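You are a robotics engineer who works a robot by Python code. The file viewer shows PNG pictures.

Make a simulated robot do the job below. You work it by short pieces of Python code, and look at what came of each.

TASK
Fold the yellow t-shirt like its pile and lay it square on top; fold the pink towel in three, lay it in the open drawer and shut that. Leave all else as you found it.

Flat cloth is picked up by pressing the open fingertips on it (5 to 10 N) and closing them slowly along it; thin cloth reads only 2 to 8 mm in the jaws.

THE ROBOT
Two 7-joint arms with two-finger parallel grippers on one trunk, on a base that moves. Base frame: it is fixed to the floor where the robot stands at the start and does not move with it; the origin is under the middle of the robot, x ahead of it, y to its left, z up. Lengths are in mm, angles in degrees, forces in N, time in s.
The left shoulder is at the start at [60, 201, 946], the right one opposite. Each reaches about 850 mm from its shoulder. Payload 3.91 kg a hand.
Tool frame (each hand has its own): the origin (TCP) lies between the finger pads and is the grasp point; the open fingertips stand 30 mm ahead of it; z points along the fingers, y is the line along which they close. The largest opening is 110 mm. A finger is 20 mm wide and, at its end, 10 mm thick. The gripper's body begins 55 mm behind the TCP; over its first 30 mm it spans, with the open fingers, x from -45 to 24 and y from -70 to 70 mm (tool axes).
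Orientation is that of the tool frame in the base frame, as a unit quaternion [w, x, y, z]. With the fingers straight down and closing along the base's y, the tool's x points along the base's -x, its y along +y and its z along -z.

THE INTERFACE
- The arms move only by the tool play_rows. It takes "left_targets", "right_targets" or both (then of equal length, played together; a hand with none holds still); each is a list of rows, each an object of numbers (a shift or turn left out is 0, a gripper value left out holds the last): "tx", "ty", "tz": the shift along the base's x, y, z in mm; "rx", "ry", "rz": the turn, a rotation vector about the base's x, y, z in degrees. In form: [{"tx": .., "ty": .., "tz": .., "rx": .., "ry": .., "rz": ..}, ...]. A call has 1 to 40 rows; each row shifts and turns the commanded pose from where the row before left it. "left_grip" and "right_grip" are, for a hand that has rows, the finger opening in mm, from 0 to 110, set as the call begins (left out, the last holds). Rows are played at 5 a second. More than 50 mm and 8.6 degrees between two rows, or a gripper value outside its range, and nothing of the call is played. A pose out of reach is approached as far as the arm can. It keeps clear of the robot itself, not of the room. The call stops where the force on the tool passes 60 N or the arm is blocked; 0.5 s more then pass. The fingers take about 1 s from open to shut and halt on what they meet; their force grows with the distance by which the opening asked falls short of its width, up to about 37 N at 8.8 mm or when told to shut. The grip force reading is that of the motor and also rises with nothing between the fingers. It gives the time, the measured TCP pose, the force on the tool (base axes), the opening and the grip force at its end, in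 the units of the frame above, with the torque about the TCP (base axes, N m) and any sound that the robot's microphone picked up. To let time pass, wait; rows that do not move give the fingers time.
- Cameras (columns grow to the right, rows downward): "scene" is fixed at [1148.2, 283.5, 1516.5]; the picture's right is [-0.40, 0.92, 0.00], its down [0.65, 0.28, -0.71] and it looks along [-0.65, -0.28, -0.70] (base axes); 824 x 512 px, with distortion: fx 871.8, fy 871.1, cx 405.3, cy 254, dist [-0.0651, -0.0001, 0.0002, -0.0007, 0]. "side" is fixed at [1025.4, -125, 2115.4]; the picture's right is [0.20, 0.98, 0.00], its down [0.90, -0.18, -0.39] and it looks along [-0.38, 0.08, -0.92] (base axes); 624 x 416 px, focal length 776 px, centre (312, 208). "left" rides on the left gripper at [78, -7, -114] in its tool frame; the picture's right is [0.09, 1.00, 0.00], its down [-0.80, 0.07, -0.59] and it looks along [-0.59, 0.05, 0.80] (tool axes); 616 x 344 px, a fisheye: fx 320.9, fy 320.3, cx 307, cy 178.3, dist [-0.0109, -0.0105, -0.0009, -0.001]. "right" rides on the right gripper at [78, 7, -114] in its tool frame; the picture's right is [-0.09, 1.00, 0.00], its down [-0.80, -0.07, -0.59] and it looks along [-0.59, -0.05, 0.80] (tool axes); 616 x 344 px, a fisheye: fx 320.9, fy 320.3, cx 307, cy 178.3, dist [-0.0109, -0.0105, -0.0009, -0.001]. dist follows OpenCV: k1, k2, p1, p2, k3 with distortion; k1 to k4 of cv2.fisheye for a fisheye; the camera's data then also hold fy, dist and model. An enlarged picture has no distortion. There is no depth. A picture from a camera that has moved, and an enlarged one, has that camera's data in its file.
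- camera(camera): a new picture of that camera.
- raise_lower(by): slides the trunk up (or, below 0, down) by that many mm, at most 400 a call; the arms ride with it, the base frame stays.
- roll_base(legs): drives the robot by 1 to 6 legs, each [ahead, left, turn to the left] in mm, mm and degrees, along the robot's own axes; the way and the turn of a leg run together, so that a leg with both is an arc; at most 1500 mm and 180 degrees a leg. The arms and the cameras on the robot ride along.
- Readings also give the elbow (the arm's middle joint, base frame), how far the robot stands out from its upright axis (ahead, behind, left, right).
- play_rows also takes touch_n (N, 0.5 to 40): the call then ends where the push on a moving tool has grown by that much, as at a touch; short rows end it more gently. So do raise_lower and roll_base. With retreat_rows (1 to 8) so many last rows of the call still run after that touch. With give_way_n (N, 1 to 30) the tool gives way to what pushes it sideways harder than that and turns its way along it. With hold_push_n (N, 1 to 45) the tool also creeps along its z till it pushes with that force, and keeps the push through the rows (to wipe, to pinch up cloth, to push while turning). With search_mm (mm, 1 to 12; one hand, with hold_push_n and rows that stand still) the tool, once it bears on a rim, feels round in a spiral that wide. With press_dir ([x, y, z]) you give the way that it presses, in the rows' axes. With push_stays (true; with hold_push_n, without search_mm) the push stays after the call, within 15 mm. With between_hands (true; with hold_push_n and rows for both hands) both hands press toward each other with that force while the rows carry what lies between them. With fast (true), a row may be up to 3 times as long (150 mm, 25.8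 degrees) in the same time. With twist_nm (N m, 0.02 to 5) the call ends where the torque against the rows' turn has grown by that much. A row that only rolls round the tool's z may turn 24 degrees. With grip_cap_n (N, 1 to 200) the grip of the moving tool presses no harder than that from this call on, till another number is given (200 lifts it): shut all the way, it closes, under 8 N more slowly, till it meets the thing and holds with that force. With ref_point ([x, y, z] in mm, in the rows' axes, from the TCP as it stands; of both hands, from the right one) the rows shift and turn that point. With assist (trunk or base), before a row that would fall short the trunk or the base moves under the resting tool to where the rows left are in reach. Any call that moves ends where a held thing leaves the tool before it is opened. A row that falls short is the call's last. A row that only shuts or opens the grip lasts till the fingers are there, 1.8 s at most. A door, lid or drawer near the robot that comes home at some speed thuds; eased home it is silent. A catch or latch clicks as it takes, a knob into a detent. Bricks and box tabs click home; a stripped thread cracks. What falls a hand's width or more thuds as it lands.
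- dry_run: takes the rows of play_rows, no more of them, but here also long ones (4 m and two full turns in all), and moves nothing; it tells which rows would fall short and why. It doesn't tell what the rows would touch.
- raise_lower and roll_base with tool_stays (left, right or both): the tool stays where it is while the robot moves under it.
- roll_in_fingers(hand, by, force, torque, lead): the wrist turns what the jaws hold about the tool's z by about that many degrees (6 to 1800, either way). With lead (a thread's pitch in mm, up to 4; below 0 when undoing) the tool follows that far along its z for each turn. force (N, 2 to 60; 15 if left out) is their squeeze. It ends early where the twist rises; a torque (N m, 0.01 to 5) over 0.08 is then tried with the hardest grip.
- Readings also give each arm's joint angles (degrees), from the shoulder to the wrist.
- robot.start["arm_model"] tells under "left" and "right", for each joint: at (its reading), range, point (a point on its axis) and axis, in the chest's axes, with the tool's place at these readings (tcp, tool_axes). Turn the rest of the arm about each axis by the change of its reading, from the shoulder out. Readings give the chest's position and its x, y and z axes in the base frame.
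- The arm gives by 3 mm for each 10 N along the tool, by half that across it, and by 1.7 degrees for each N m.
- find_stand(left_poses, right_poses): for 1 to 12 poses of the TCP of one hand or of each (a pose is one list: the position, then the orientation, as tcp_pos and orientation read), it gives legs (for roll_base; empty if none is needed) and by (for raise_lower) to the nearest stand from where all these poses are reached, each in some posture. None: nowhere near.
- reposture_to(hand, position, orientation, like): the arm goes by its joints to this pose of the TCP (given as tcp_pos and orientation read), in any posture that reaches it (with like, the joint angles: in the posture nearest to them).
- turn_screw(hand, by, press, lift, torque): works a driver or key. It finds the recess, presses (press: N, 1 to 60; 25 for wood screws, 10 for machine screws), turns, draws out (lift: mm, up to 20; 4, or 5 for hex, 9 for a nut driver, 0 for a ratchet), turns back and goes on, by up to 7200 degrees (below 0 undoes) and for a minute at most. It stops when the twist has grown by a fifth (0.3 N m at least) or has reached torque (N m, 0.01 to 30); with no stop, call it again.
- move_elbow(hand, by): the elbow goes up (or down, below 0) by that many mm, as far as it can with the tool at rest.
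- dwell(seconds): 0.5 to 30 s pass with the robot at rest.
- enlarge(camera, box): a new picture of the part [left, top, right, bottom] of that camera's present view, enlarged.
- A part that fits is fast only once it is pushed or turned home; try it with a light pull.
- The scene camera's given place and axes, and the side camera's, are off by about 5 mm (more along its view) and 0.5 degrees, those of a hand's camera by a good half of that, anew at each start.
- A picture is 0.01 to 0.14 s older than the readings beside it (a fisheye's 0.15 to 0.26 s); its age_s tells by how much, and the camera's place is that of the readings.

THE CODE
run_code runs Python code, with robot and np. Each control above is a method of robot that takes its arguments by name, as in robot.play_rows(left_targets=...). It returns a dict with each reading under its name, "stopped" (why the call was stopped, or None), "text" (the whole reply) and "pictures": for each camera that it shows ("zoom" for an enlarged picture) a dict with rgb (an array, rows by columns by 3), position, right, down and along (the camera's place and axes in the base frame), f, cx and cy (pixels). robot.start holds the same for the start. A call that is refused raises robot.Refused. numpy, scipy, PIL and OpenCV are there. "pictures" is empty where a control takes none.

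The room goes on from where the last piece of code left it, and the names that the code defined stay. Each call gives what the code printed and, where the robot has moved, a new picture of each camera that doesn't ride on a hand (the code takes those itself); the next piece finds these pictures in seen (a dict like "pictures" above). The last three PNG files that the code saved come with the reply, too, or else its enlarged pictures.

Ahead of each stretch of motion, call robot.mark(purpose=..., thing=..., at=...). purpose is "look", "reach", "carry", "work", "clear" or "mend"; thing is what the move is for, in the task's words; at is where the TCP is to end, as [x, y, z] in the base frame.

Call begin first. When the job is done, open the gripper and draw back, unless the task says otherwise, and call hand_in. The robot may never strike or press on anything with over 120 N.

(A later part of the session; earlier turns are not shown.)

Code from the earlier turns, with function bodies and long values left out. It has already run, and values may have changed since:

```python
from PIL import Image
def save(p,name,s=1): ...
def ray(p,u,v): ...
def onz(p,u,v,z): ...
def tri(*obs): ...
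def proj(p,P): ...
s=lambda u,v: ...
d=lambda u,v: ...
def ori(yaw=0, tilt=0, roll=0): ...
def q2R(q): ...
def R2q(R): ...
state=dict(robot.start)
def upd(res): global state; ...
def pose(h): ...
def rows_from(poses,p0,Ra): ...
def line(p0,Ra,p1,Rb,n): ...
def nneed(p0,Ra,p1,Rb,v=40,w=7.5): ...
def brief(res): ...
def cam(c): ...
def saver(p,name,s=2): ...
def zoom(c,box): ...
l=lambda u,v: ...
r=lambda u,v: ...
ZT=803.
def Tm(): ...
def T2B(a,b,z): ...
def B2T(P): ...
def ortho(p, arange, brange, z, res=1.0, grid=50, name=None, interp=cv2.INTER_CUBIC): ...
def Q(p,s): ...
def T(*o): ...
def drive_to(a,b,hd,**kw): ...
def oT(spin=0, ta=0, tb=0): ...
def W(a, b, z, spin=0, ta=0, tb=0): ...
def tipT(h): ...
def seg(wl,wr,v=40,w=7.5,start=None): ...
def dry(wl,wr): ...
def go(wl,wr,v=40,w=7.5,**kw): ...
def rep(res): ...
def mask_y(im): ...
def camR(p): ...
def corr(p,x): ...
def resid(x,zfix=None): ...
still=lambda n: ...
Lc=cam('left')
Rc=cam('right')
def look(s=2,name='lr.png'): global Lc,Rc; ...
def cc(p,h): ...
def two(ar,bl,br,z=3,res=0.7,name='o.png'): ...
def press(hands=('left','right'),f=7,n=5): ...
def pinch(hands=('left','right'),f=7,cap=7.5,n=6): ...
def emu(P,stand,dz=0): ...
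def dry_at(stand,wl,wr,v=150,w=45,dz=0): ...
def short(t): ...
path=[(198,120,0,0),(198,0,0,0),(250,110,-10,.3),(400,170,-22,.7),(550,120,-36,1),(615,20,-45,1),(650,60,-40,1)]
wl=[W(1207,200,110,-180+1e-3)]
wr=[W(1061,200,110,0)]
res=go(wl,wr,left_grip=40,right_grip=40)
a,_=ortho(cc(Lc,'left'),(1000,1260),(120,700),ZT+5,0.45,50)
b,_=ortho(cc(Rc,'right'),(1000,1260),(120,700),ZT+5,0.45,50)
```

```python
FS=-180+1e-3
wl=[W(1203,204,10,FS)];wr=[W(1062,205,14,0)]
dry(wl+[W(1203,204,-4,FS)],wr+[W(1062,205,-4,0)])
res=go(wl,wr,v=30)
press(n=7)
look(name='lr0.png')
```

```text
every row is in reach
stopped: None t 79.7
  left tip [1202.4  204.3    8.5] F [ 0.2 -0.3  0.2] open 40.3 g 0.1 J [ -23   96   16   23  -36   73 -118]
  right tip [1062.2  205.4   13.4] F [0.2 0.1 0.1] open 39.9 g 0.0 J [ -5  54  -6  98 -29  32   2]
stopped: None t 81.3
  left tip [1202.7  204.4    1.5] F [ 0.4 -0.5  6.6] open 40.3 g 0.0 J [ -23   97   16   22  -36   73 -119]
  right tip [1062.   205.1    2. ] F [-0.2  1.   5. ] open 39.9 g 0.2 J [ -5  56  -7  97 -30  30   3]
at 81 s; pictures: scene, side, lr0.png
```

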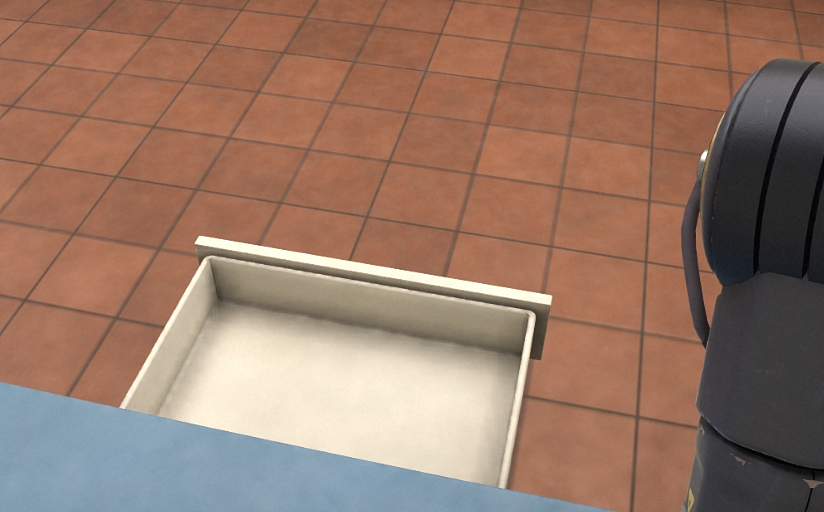

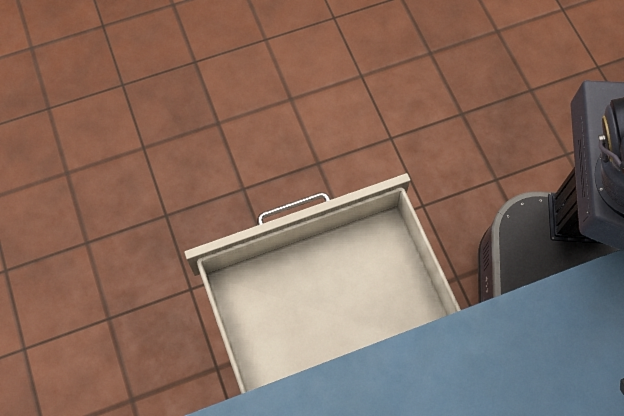

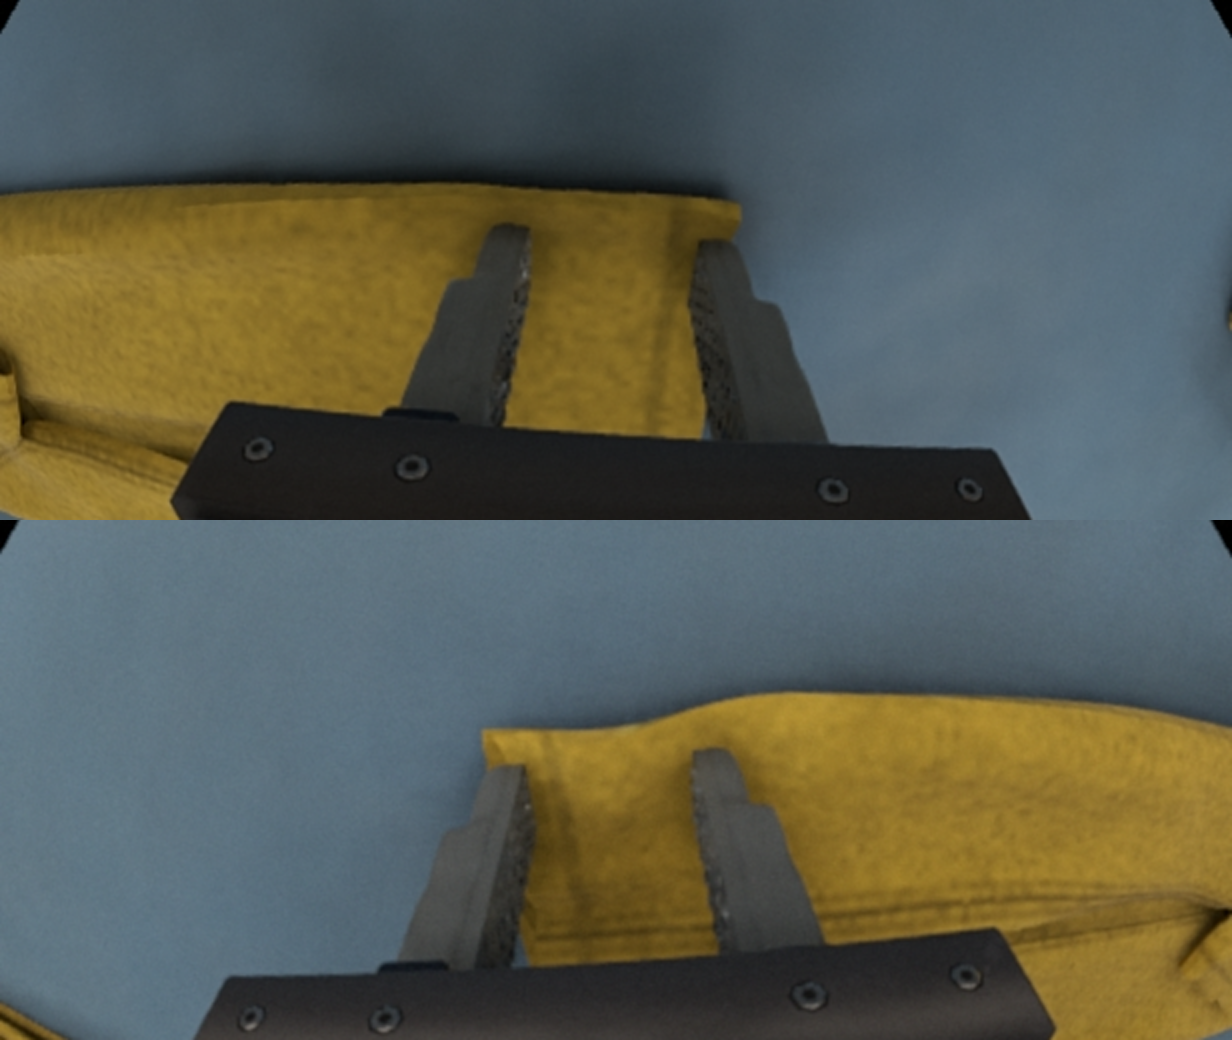

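```python
robot.mark(purpose='work',thing='yellow t-shirt',at=[float(v) for v in W(1203,615,20,FS,-12,-45)[0]])
pinch(f=8)
look(name='lr0.png')
if state['left_opening']>4 and state['right_opening']>4:
    res=go([W(1203,208,22,FS),W(1203,218,48,FS,-1,-3)],[W(1062,209,22,0),W(1062,219,48,0,0,-3)],v=20)
    look()
```

```text
stopped: None t 86.2
  left tip [1202.9  203.8    1.4] F [ 0.3 -1.9  7.6] open 8.2 g 8.4 J [ -23   98   16   20  -36   74 -119]
  right tip [1062.5  205.1    1.5] F [-0.   1.   9.7] open 8.2 g 11.5 J [ -5  56  -7  97 -29  30   3]
stopped: None t 88.4
  left tip [1202.1  217.9   43.4] F [ 0.2 -0.3  0.2] open 8.2 g 7.8 J [ -20   86   16   37  -35   68 -116]
  right tip [1061.6  219.1   44.4] F [ 0.2 -0.1 -0.1] open 7.6 g 8.7 J [-12  51  -9 101 -30  33   7]
at 90 s; pictures: scene, side, lr0.png, lr.png
```

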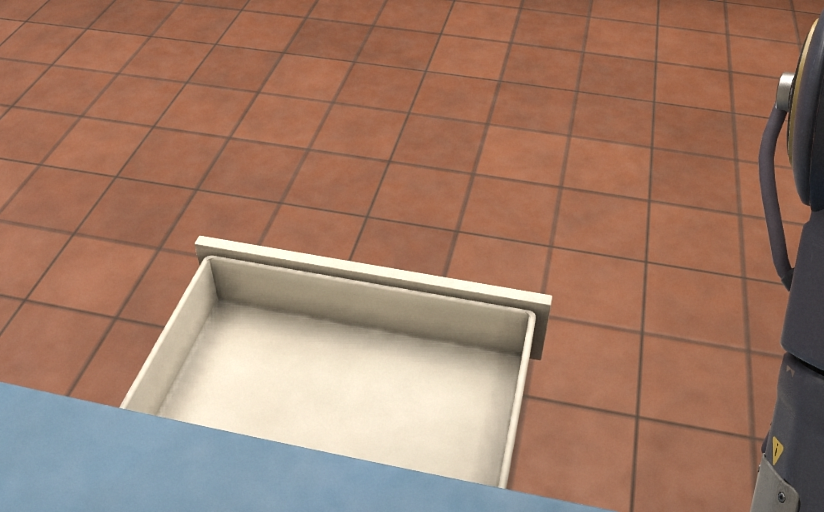

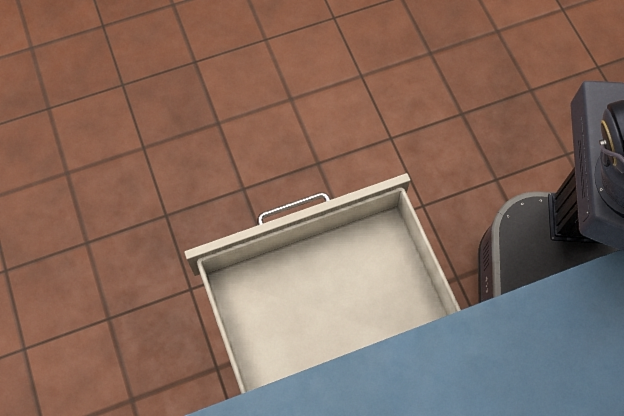

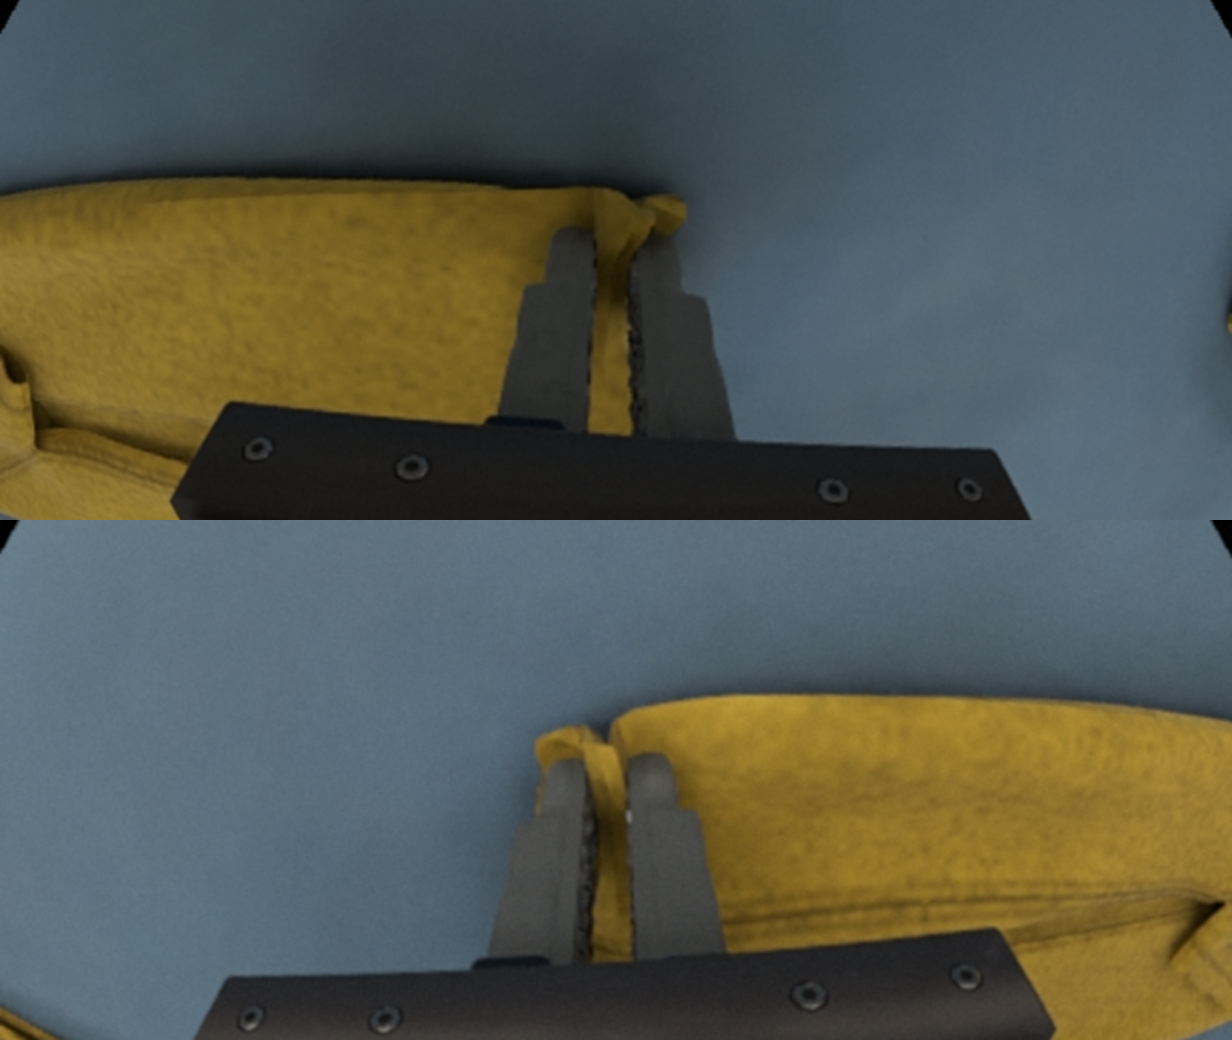

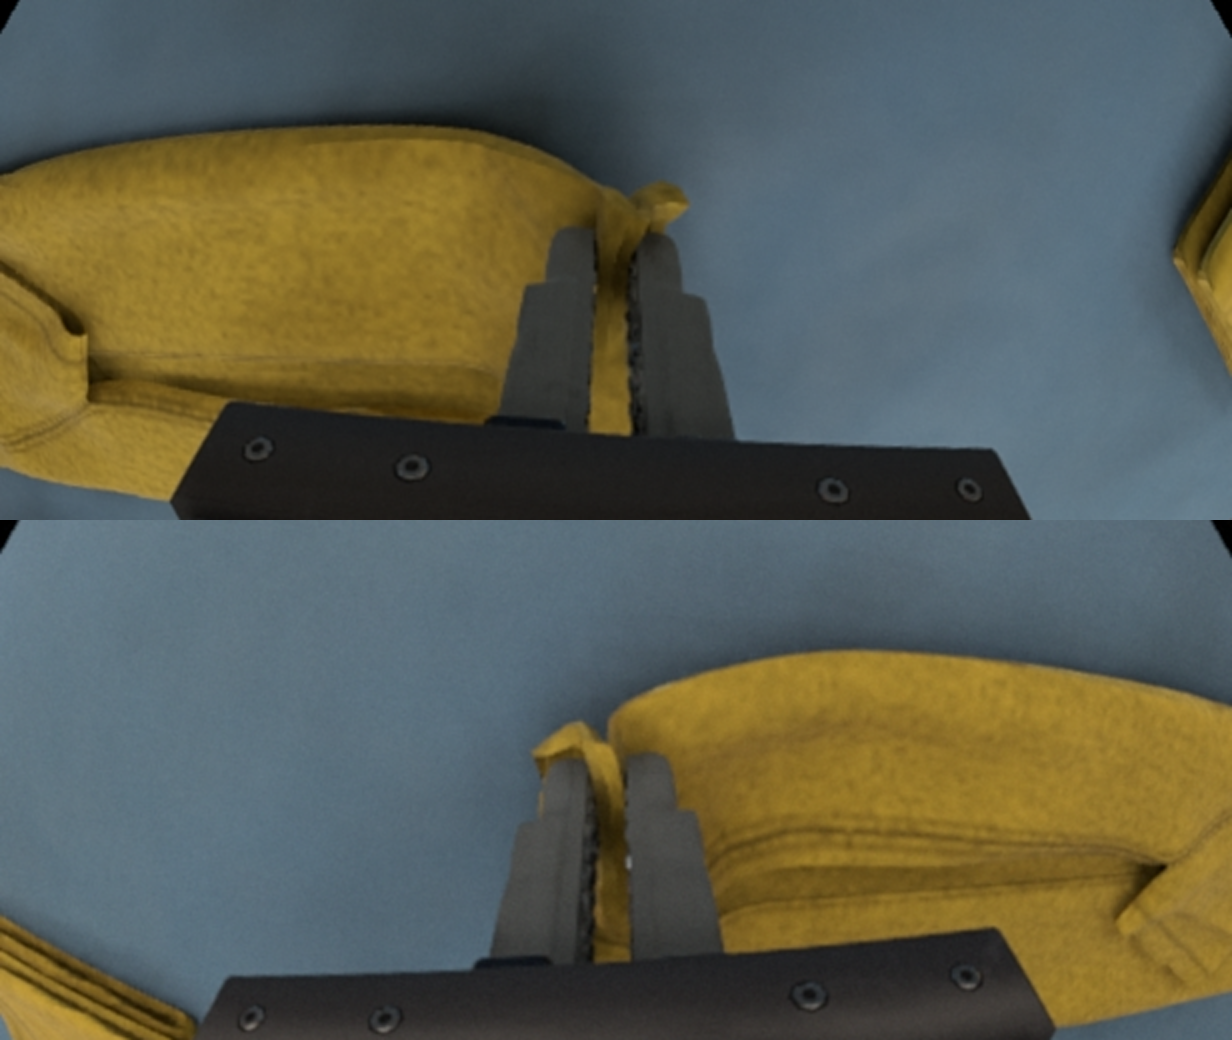

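```python
def both(ar,br,z=5,res=0.45,name='o.png',v=True):
    a,_=ortho(cc(Lc,'left'),ar,br,ZT+z,res,50);b,_=ortho(cc(Rc,'right'),ar,br,ZT+z,res,50)
    Image.fromarray(np.vstack([a,b]) if v else np.hstack([a,b])).save(name)
both((1000,1260),(120,700))
```

```text
at 90 s; pictures: o.png
```

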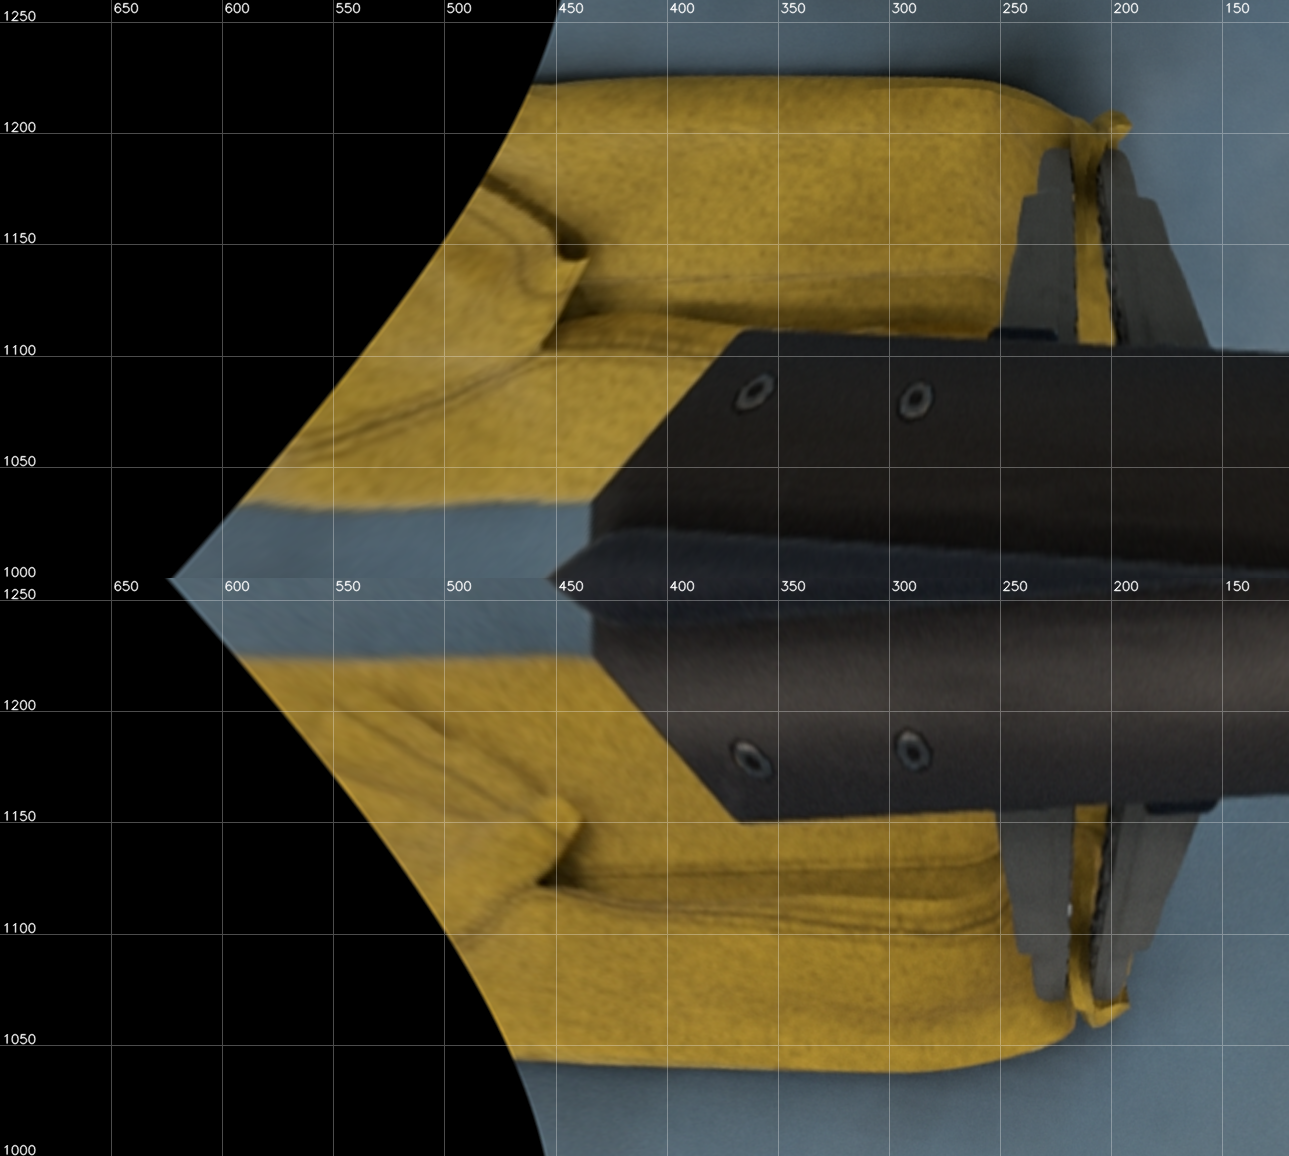

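```python
path=[(262,88,-8,.2),(310,132,-14,.4),(365,170,-20,.6),(420,182,-26,.8),(480,165,-33,1),(535,122,-39,1),(570,70,-43,1),(586,28,-45,1)]
wl=[W(1203,b,z,FS,-14*k,t) for b,z,t,k in path]; wr=[W(1062,b,z,0,3*k,t) for b,z,t,k in path]
k=seg(wl,wr,v=28); t=robot.dry_run(**k)['text']; print(len(k['left_targets']),t)
if t.startswith('every'):
    res=upd(robot.play_rows(**k));rep(res)
    look(); both((1000,1260),(300,720),10)
```

```text
23 right hand would fall short: row 22, 23 (row 22: the arm would meet the robot's body; short by 17.0 mm and 1.0 degrees; the last pose is in reach with the trunk moved by -200.0 mm; with assist the robot looks for a place from which the rows are in reach)
at 95 s; pictures: scene, side
```

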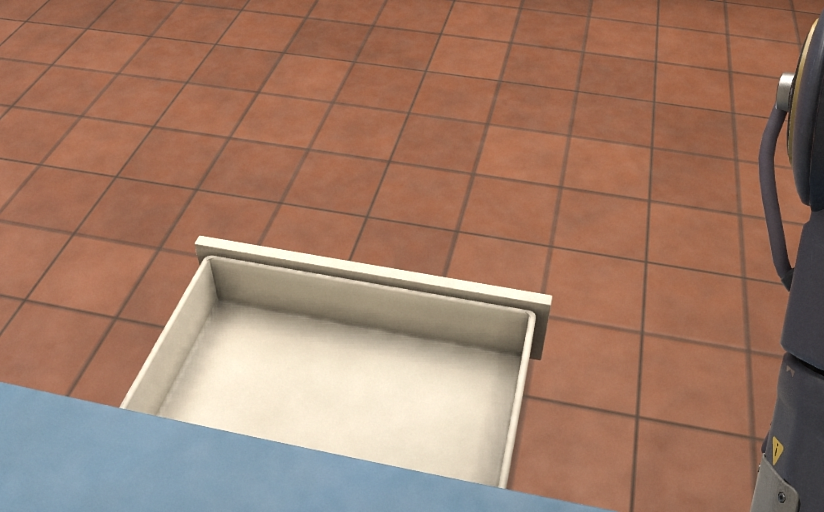

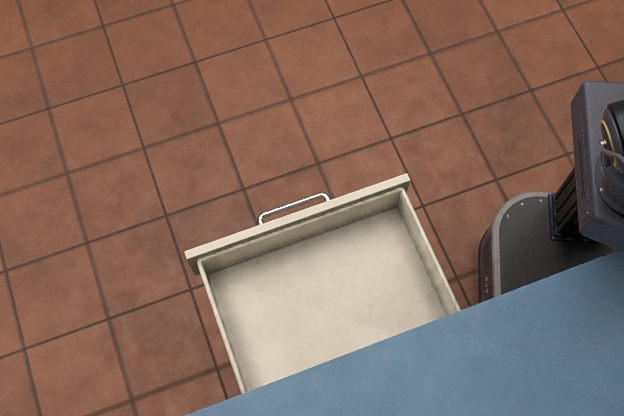

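```python
done=False
for fa,na,ts in ((-18,-4,1),(-20,-6,1),(-14,0,.85),(-18,-4,.85),(-14,0,.7)):
    wl=[W(1203,b,z,FS,fa*k,t*ts) for b,z,t,k in path]; wr=[W(1062,b,z,0,na*k,t*ts) for b,z,t,k in path]
    k=seg(wl,wr,v=28); t=robot.dry_run(**k)['text']; print(fa,na,ts,short(t))
    if t.startswith('every'):
        res=upd(robot.play_rows(**k));rep(res)
        look(); both((1000,1260),(300,720),10); break
```

```text
-18 -4 1 every row is in reach
stopped: None t 105.2
  left tip [1202.8  586.2   29.1] F [-0.4 -2.  -0.7] open 7.9 g 7.4 J [  67   67   52   95  -30   47 -160]
  right tip [1062.3  586.3   28.5] F [-0.3  0.1  0.4] open 7.3 g 7.4 J [-70  96  -9  53 -26  87  53]
at 106 s; pictures: scene, side, lr.png, o.png
```

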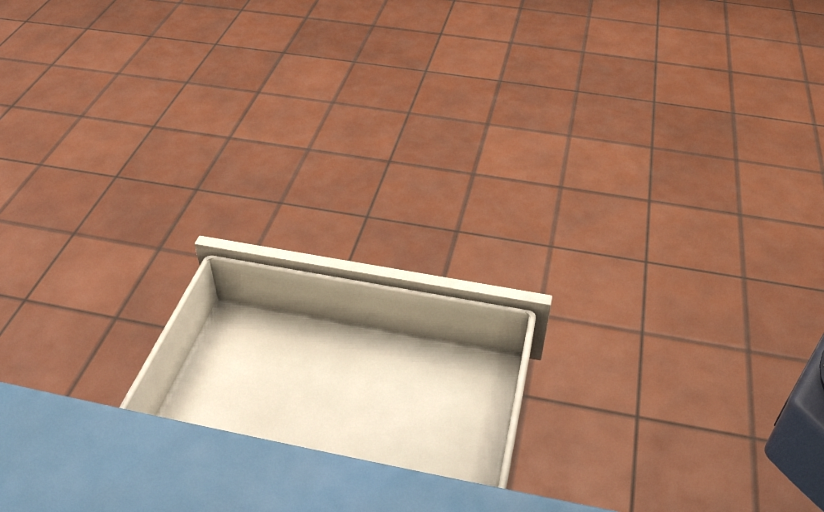

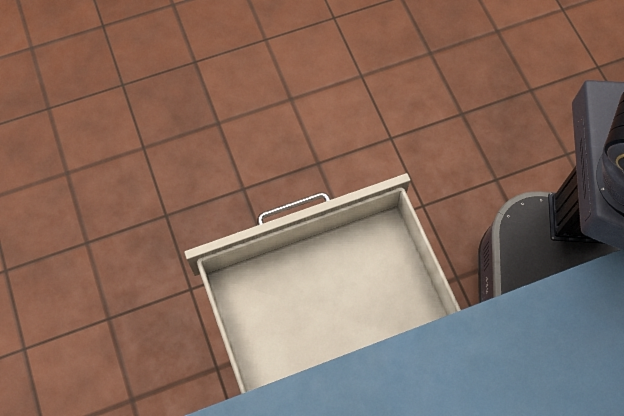

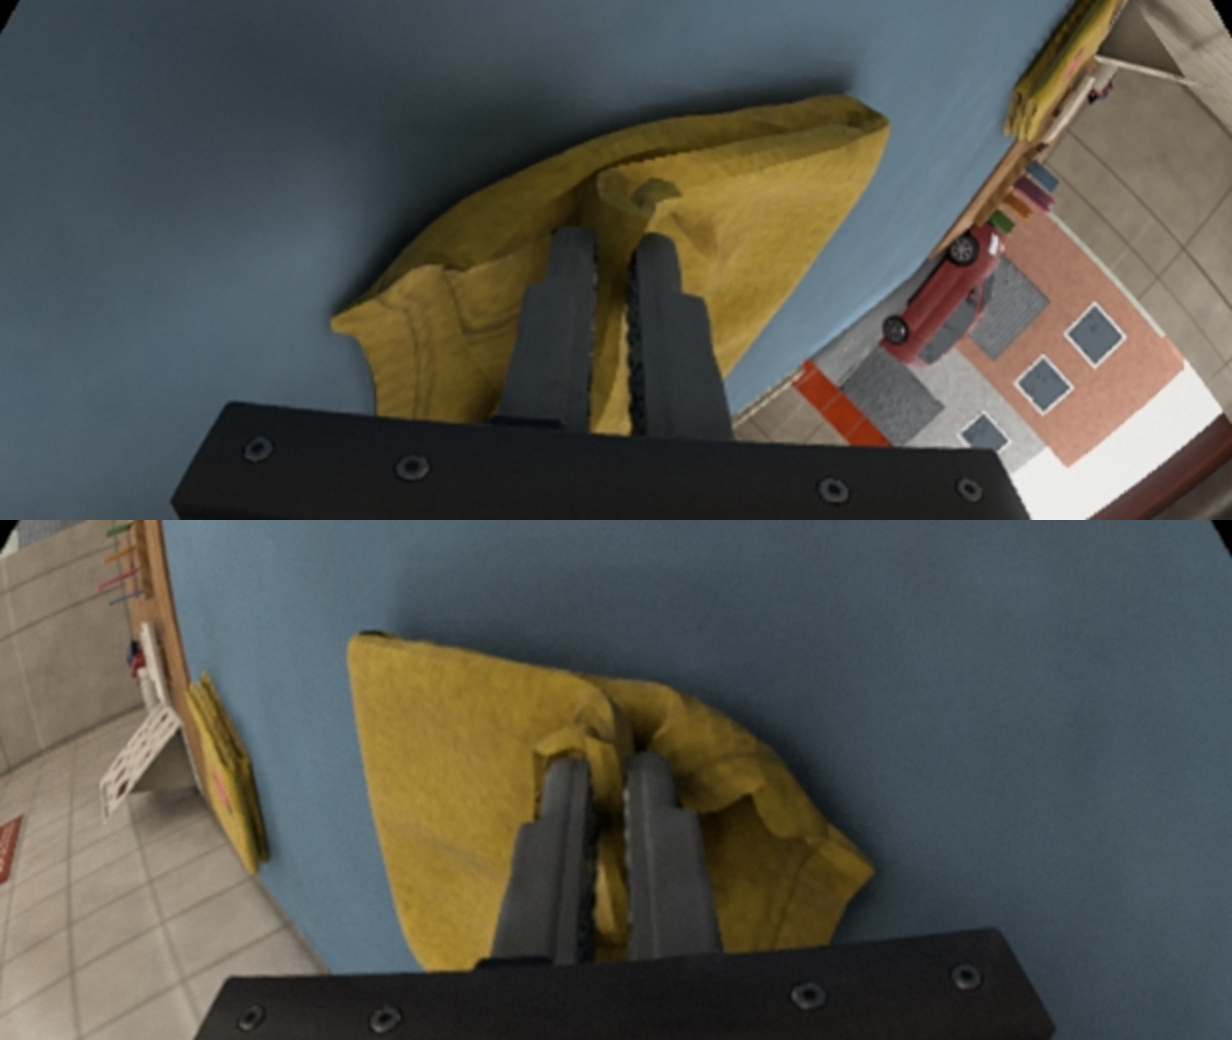

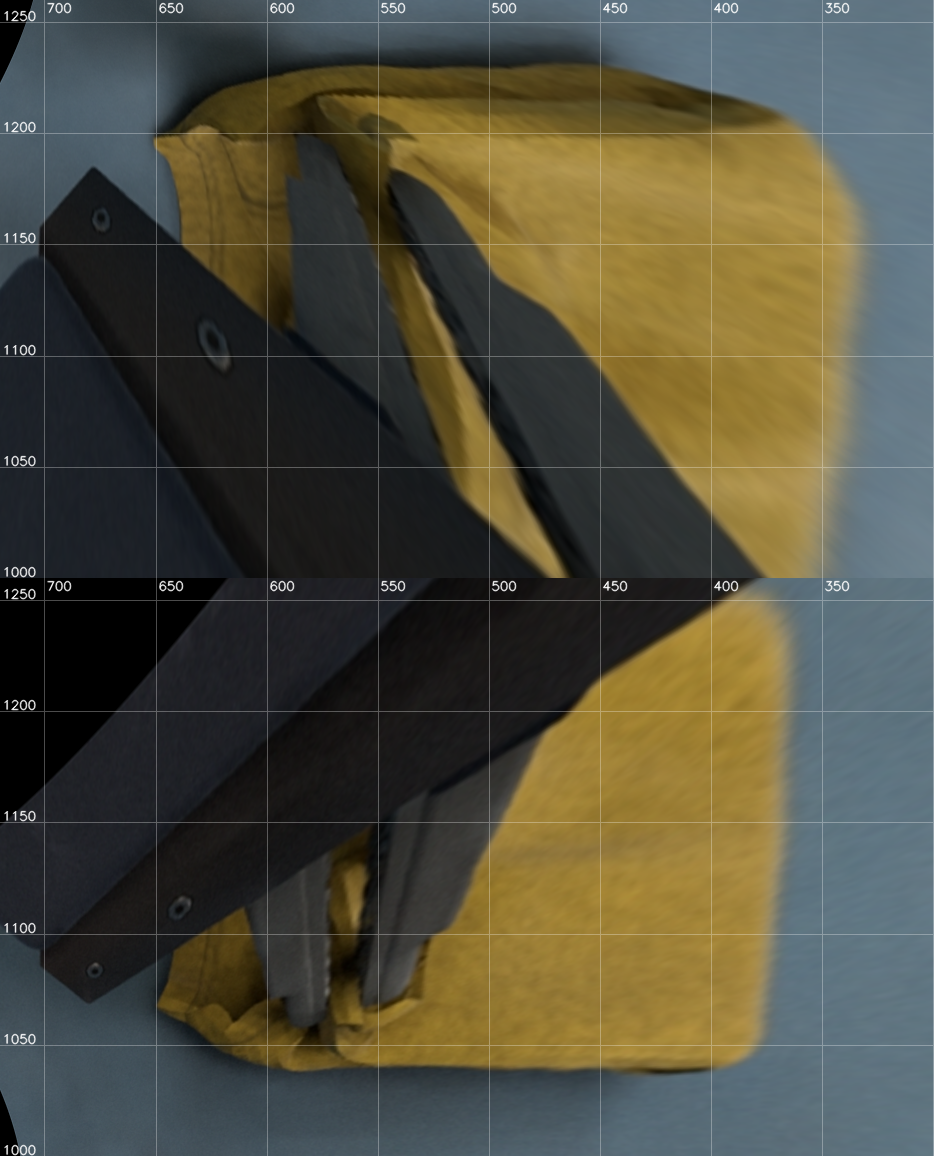

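```python
print(B2T(onz(cc(Lc,'left'),443,62,ZT+18)),B2T(onz(cc(Rc,'right'),175,63,ZT+18)))
robot.mark(purpose='clear',thing='yellow t-shirt',at=[float(v) for v in W(1203,625,70,FS,-18,-35)[0]])
p2=[(588,26,-45),(589,26,-45),(590,26,-45),(598,26,-44),(612,28,-42),(626,36,-39),(630,65,-32)]
wl=[W(1203,b,z,FS,-18,t) for b,z,t in p2]; wr=[W(1062,b,z,0,-4,t) for b,z,t in p2]
k=seg(wl,wr); t=robot.dry_run(**k)['text']; print(short(t))
```

```text
[1216.2  399.   821. ] [1043.5  406.9  821. ]
every row is in reach
at 106 s; pictures: scene, side
```

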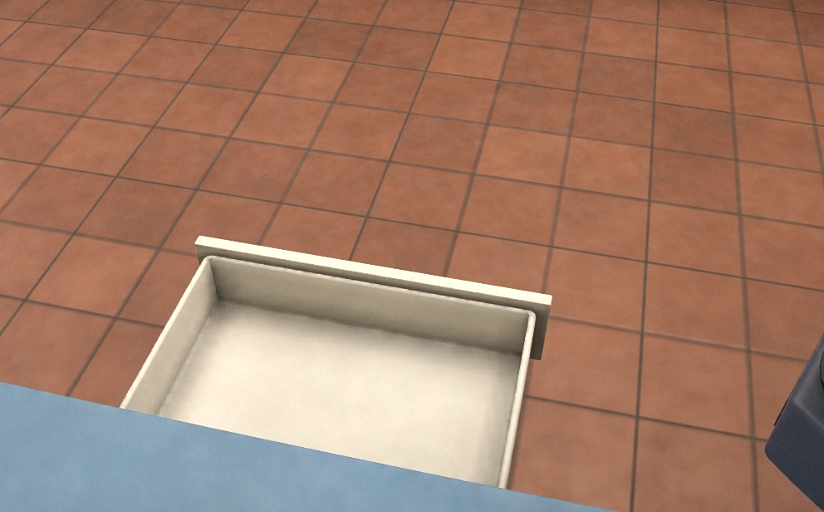

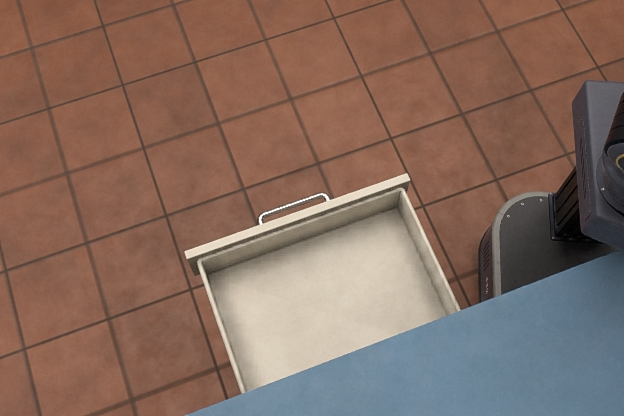

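```python
res=upd(robot.play_rows(**k,left_grip=24,right_grip=24,grip_cap_n=200));rep(res)
robot.mark(purpose='reach',thing='yellow t-shirt',at=[float(v) for v in W(1062,425,10,0)[0]])
wl=[W(1215,590,130,FS,-12,-15),W(1225,500,170,FS,-5,0)];wr=[W(1055,590,130,0,-2,-15),W(1050,500,170,0,0,0)]
k=seg(wl,wr); t=robot.dry_run(**k)['text']; print(short(t))
if t.startswith('every'):
    res=upd(robot.play_rows(**k));rep(res)
look(); both((1000,1260),(330,720),12)
```

```text
stopped: None t 108.3
  left tip [1203.2  629.8   64. ] F [-0.3 -1.6 -0.2] open 23.8 g 0.1 J [  63   56   50   96  -32   55 -154]
  right tip [1062.2  629.    64.4] F [-0.4  0.1 -0.1] open 24.4 g 0.0 J [-69  88  -5  56 -23  82  52]
every row is in reach
stopped: None t 110.1
  left tip [1224.9  500.4  170.3] F [ 0.5 -0.4  0.5] open 23.8 g 0.1 J [  18   47   39   86  -46   72 -119]
  right tip [1049.5  499.9  170.3] F [0.3 0.  0.2] open 24.4 g 0.1 J [-46  45   0 100 -18  50  35]
at 110 s; pictures: scene, side, lr.png, o.png
```

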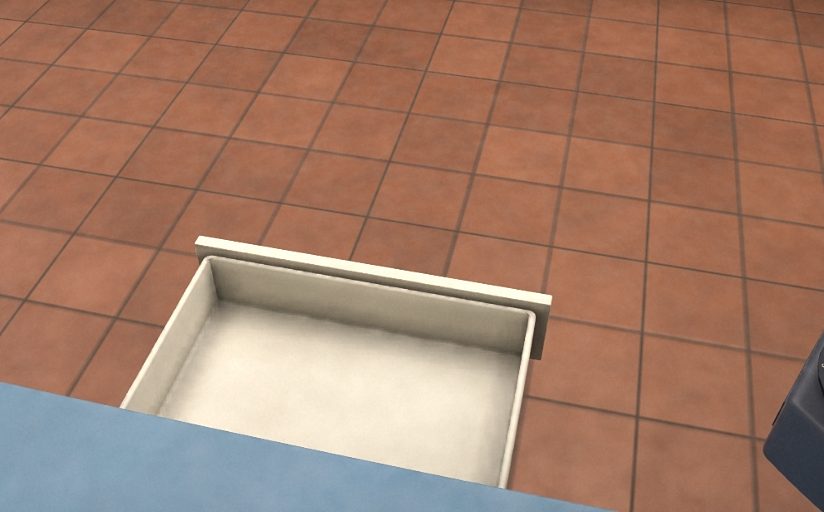

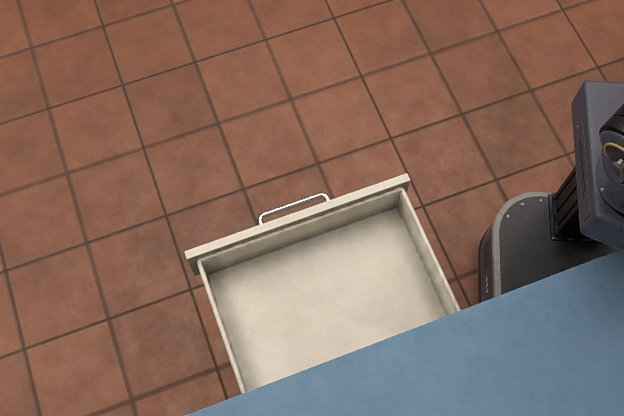

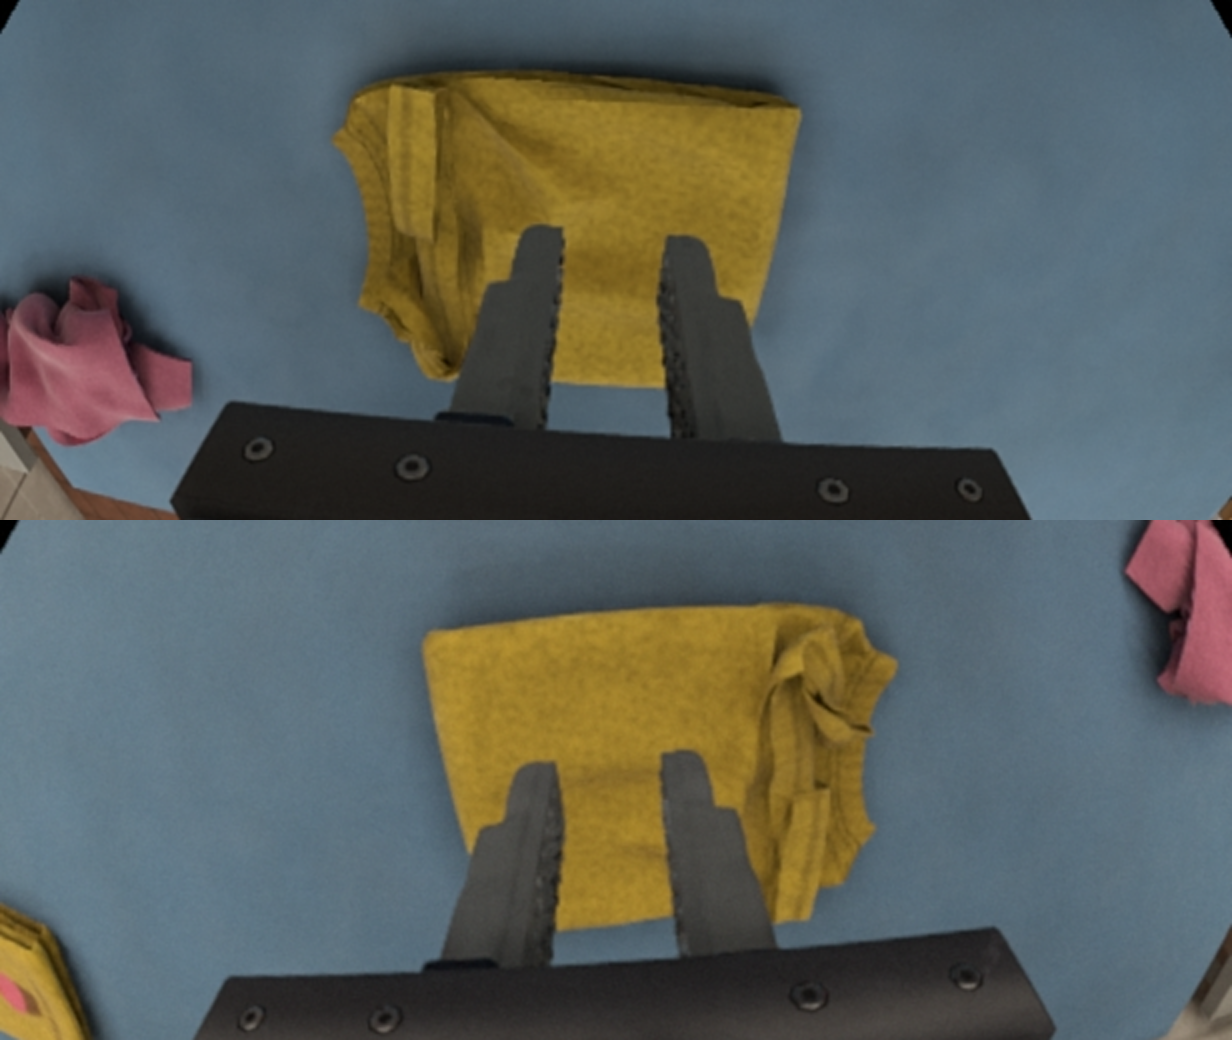

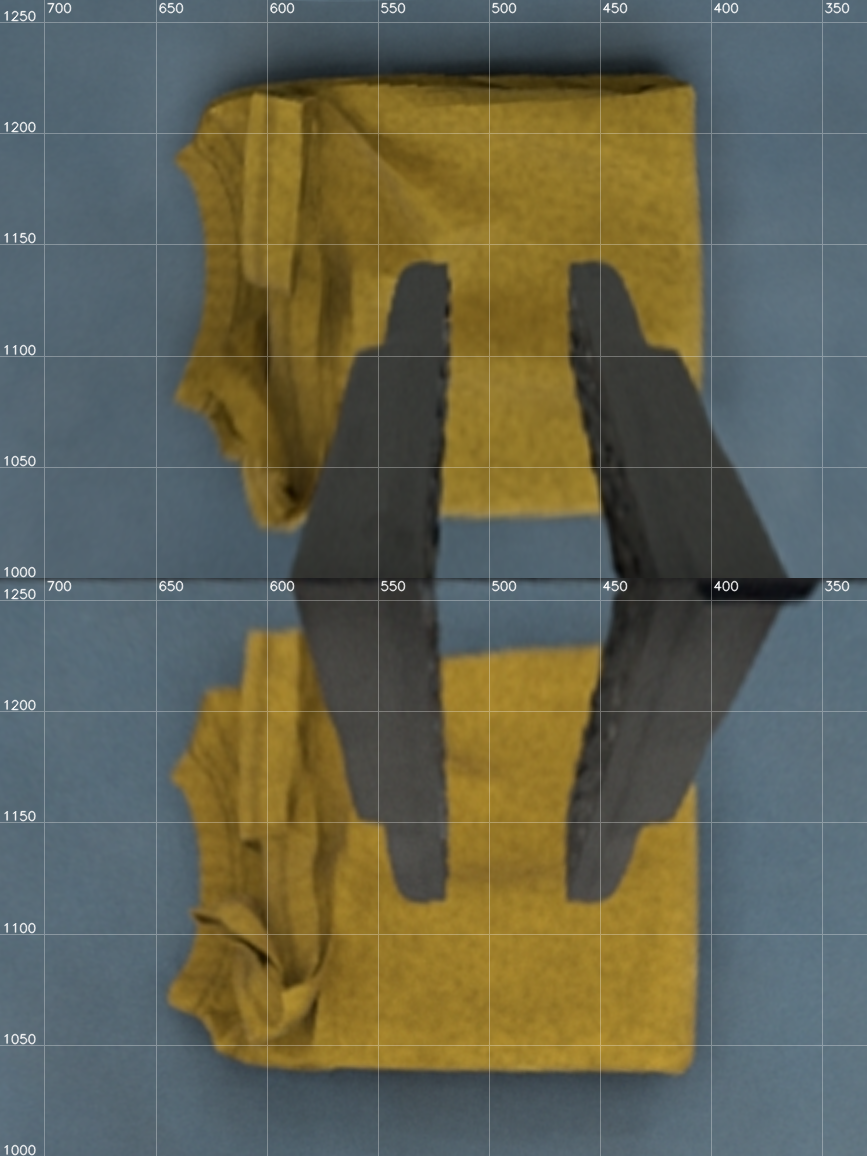

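```python
Za=zoom('right',[340,30,480,215]);Zb=zoom('left',[150,25,280,200])
saver(Za,'z1.png',1.8);saver(Zb,'z2.png',1.8)
```

```text
at 110 s; pictures: z1.png, z2.png
```

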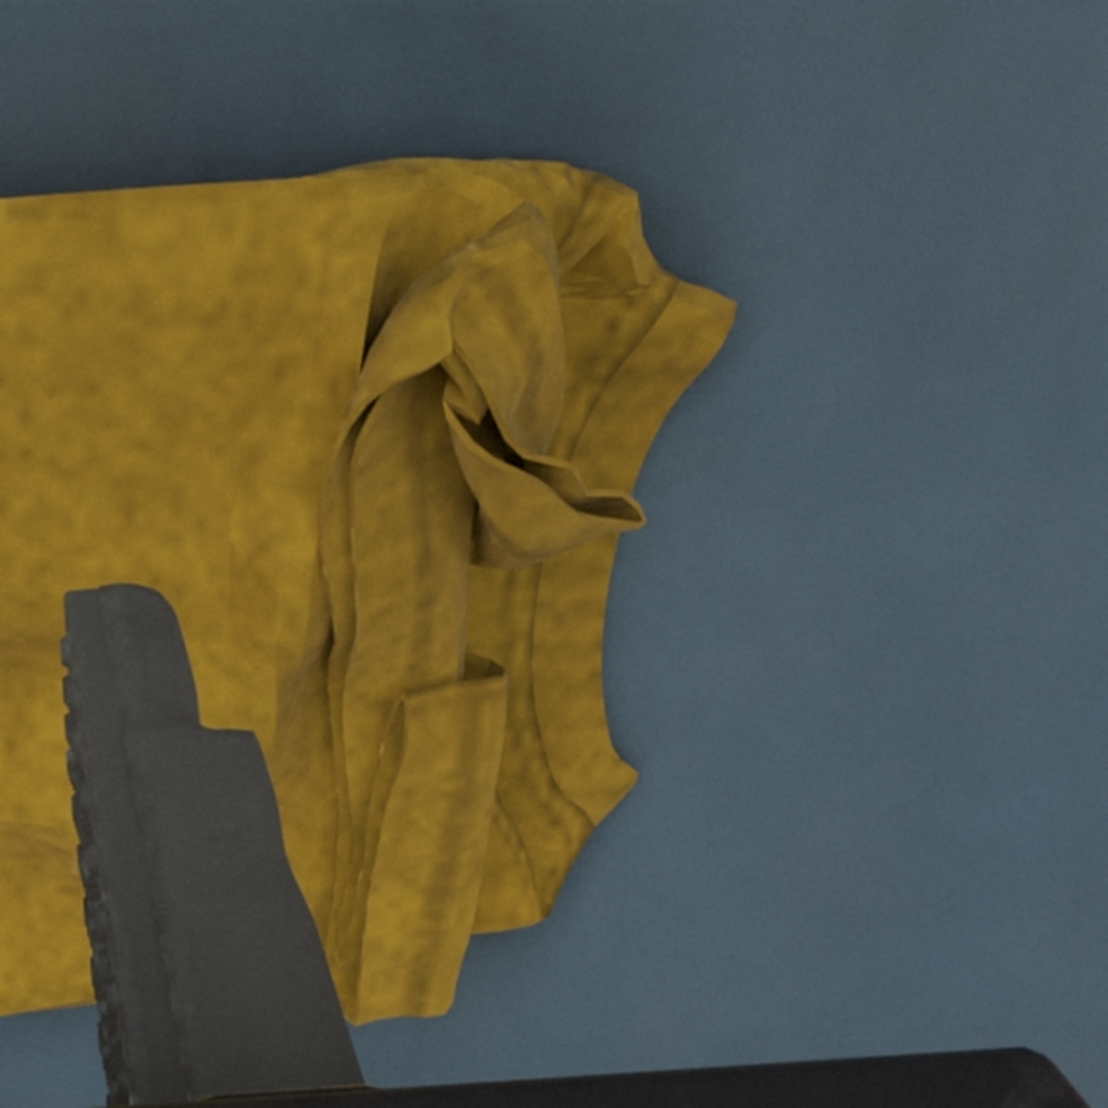

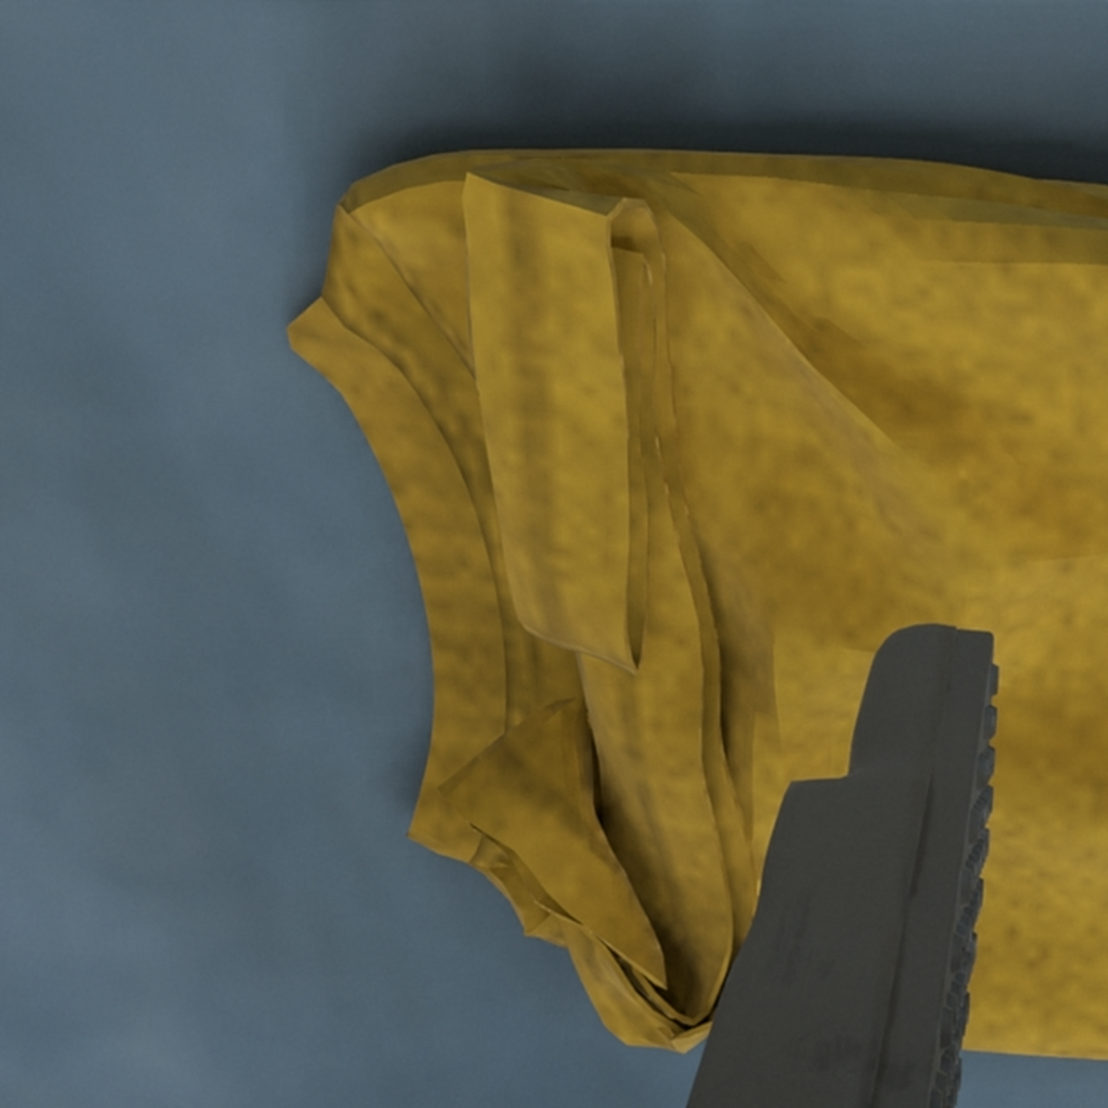

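```python
wl=[W(1198,550,60,FS,-5,2),W(1198,554,20,FS,-5,2)];wr=[W(1068,550,60,0,0,2),W(1068,552,22,0,0,2)]
dry(wl+[W(1198,554,5,FS,-5,2),W(1198,594,5,FS,-5,2),W(1198,594,60,FS,-5,2)],wr+[W(1068,552,5,0,0,2),W(1068,592,5,0,0,2),W(1068,592,60,0,0,2)])
```

```text
every row is in reach
at 110 s; pictures: scene, side
```

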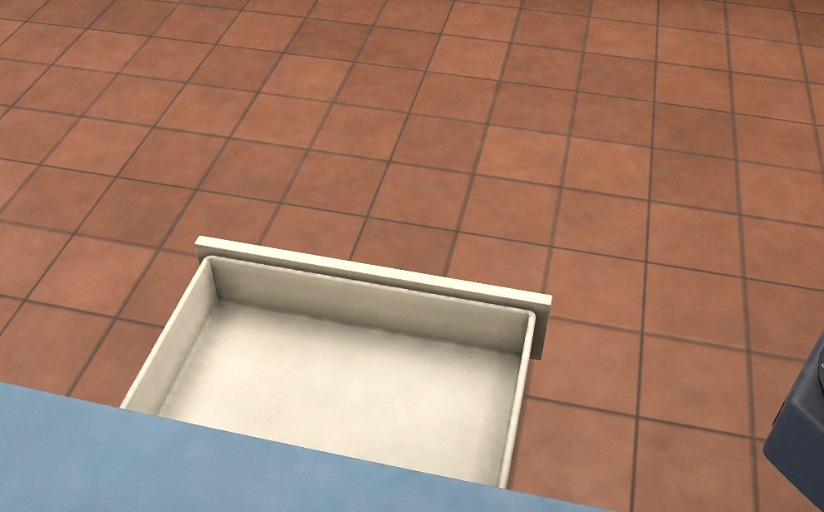

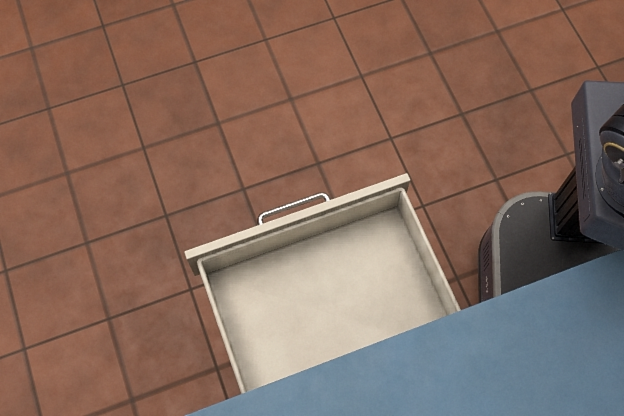

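```python
robot.mark(purpose='work',thing='yellow t-shirt',at=[float(v) for v in W(1068,590,10,0)[0]])
wl=[W(1200,545,60,FS,-4,2),W(1198,550,18,FS,-4,2)];wr=[W(1066,543,60,0,0,2),W(1068,548,20,0,0,2)]
res=go(wl,wr,v=30,left_grip=12,right_grip=12)
press(f=3,n=6)
look()
```

```text
stopped: None t 112.6
  left tip [1198.8  549.8   17.7] F [ 0.4 -0.2 -0.2] open 11.9 g 0.1 J [  23   57   28   98  -61   52 -111]
  right tip [1068.8  547.5   19.6] F [ 0.3 -0.5  0.5] open 12.5 g 0.0 J [-47  69  -2  93 -20  33  39]
stopped: None t 114.6
  left tip [1198.1  550.    11.4] F [ 0.7 -0.4  0.6] open 11.9 g 0.1 J [  23   57   28   98  -62   52 -111]
  right tip [1068.7  548.    14.4] F [0.5 0.  0.7] open 12.5 g 0.1 J [-47  70  -2  93 -20  32  39]
at 117 s; pictures: scene, side, lr.png
```

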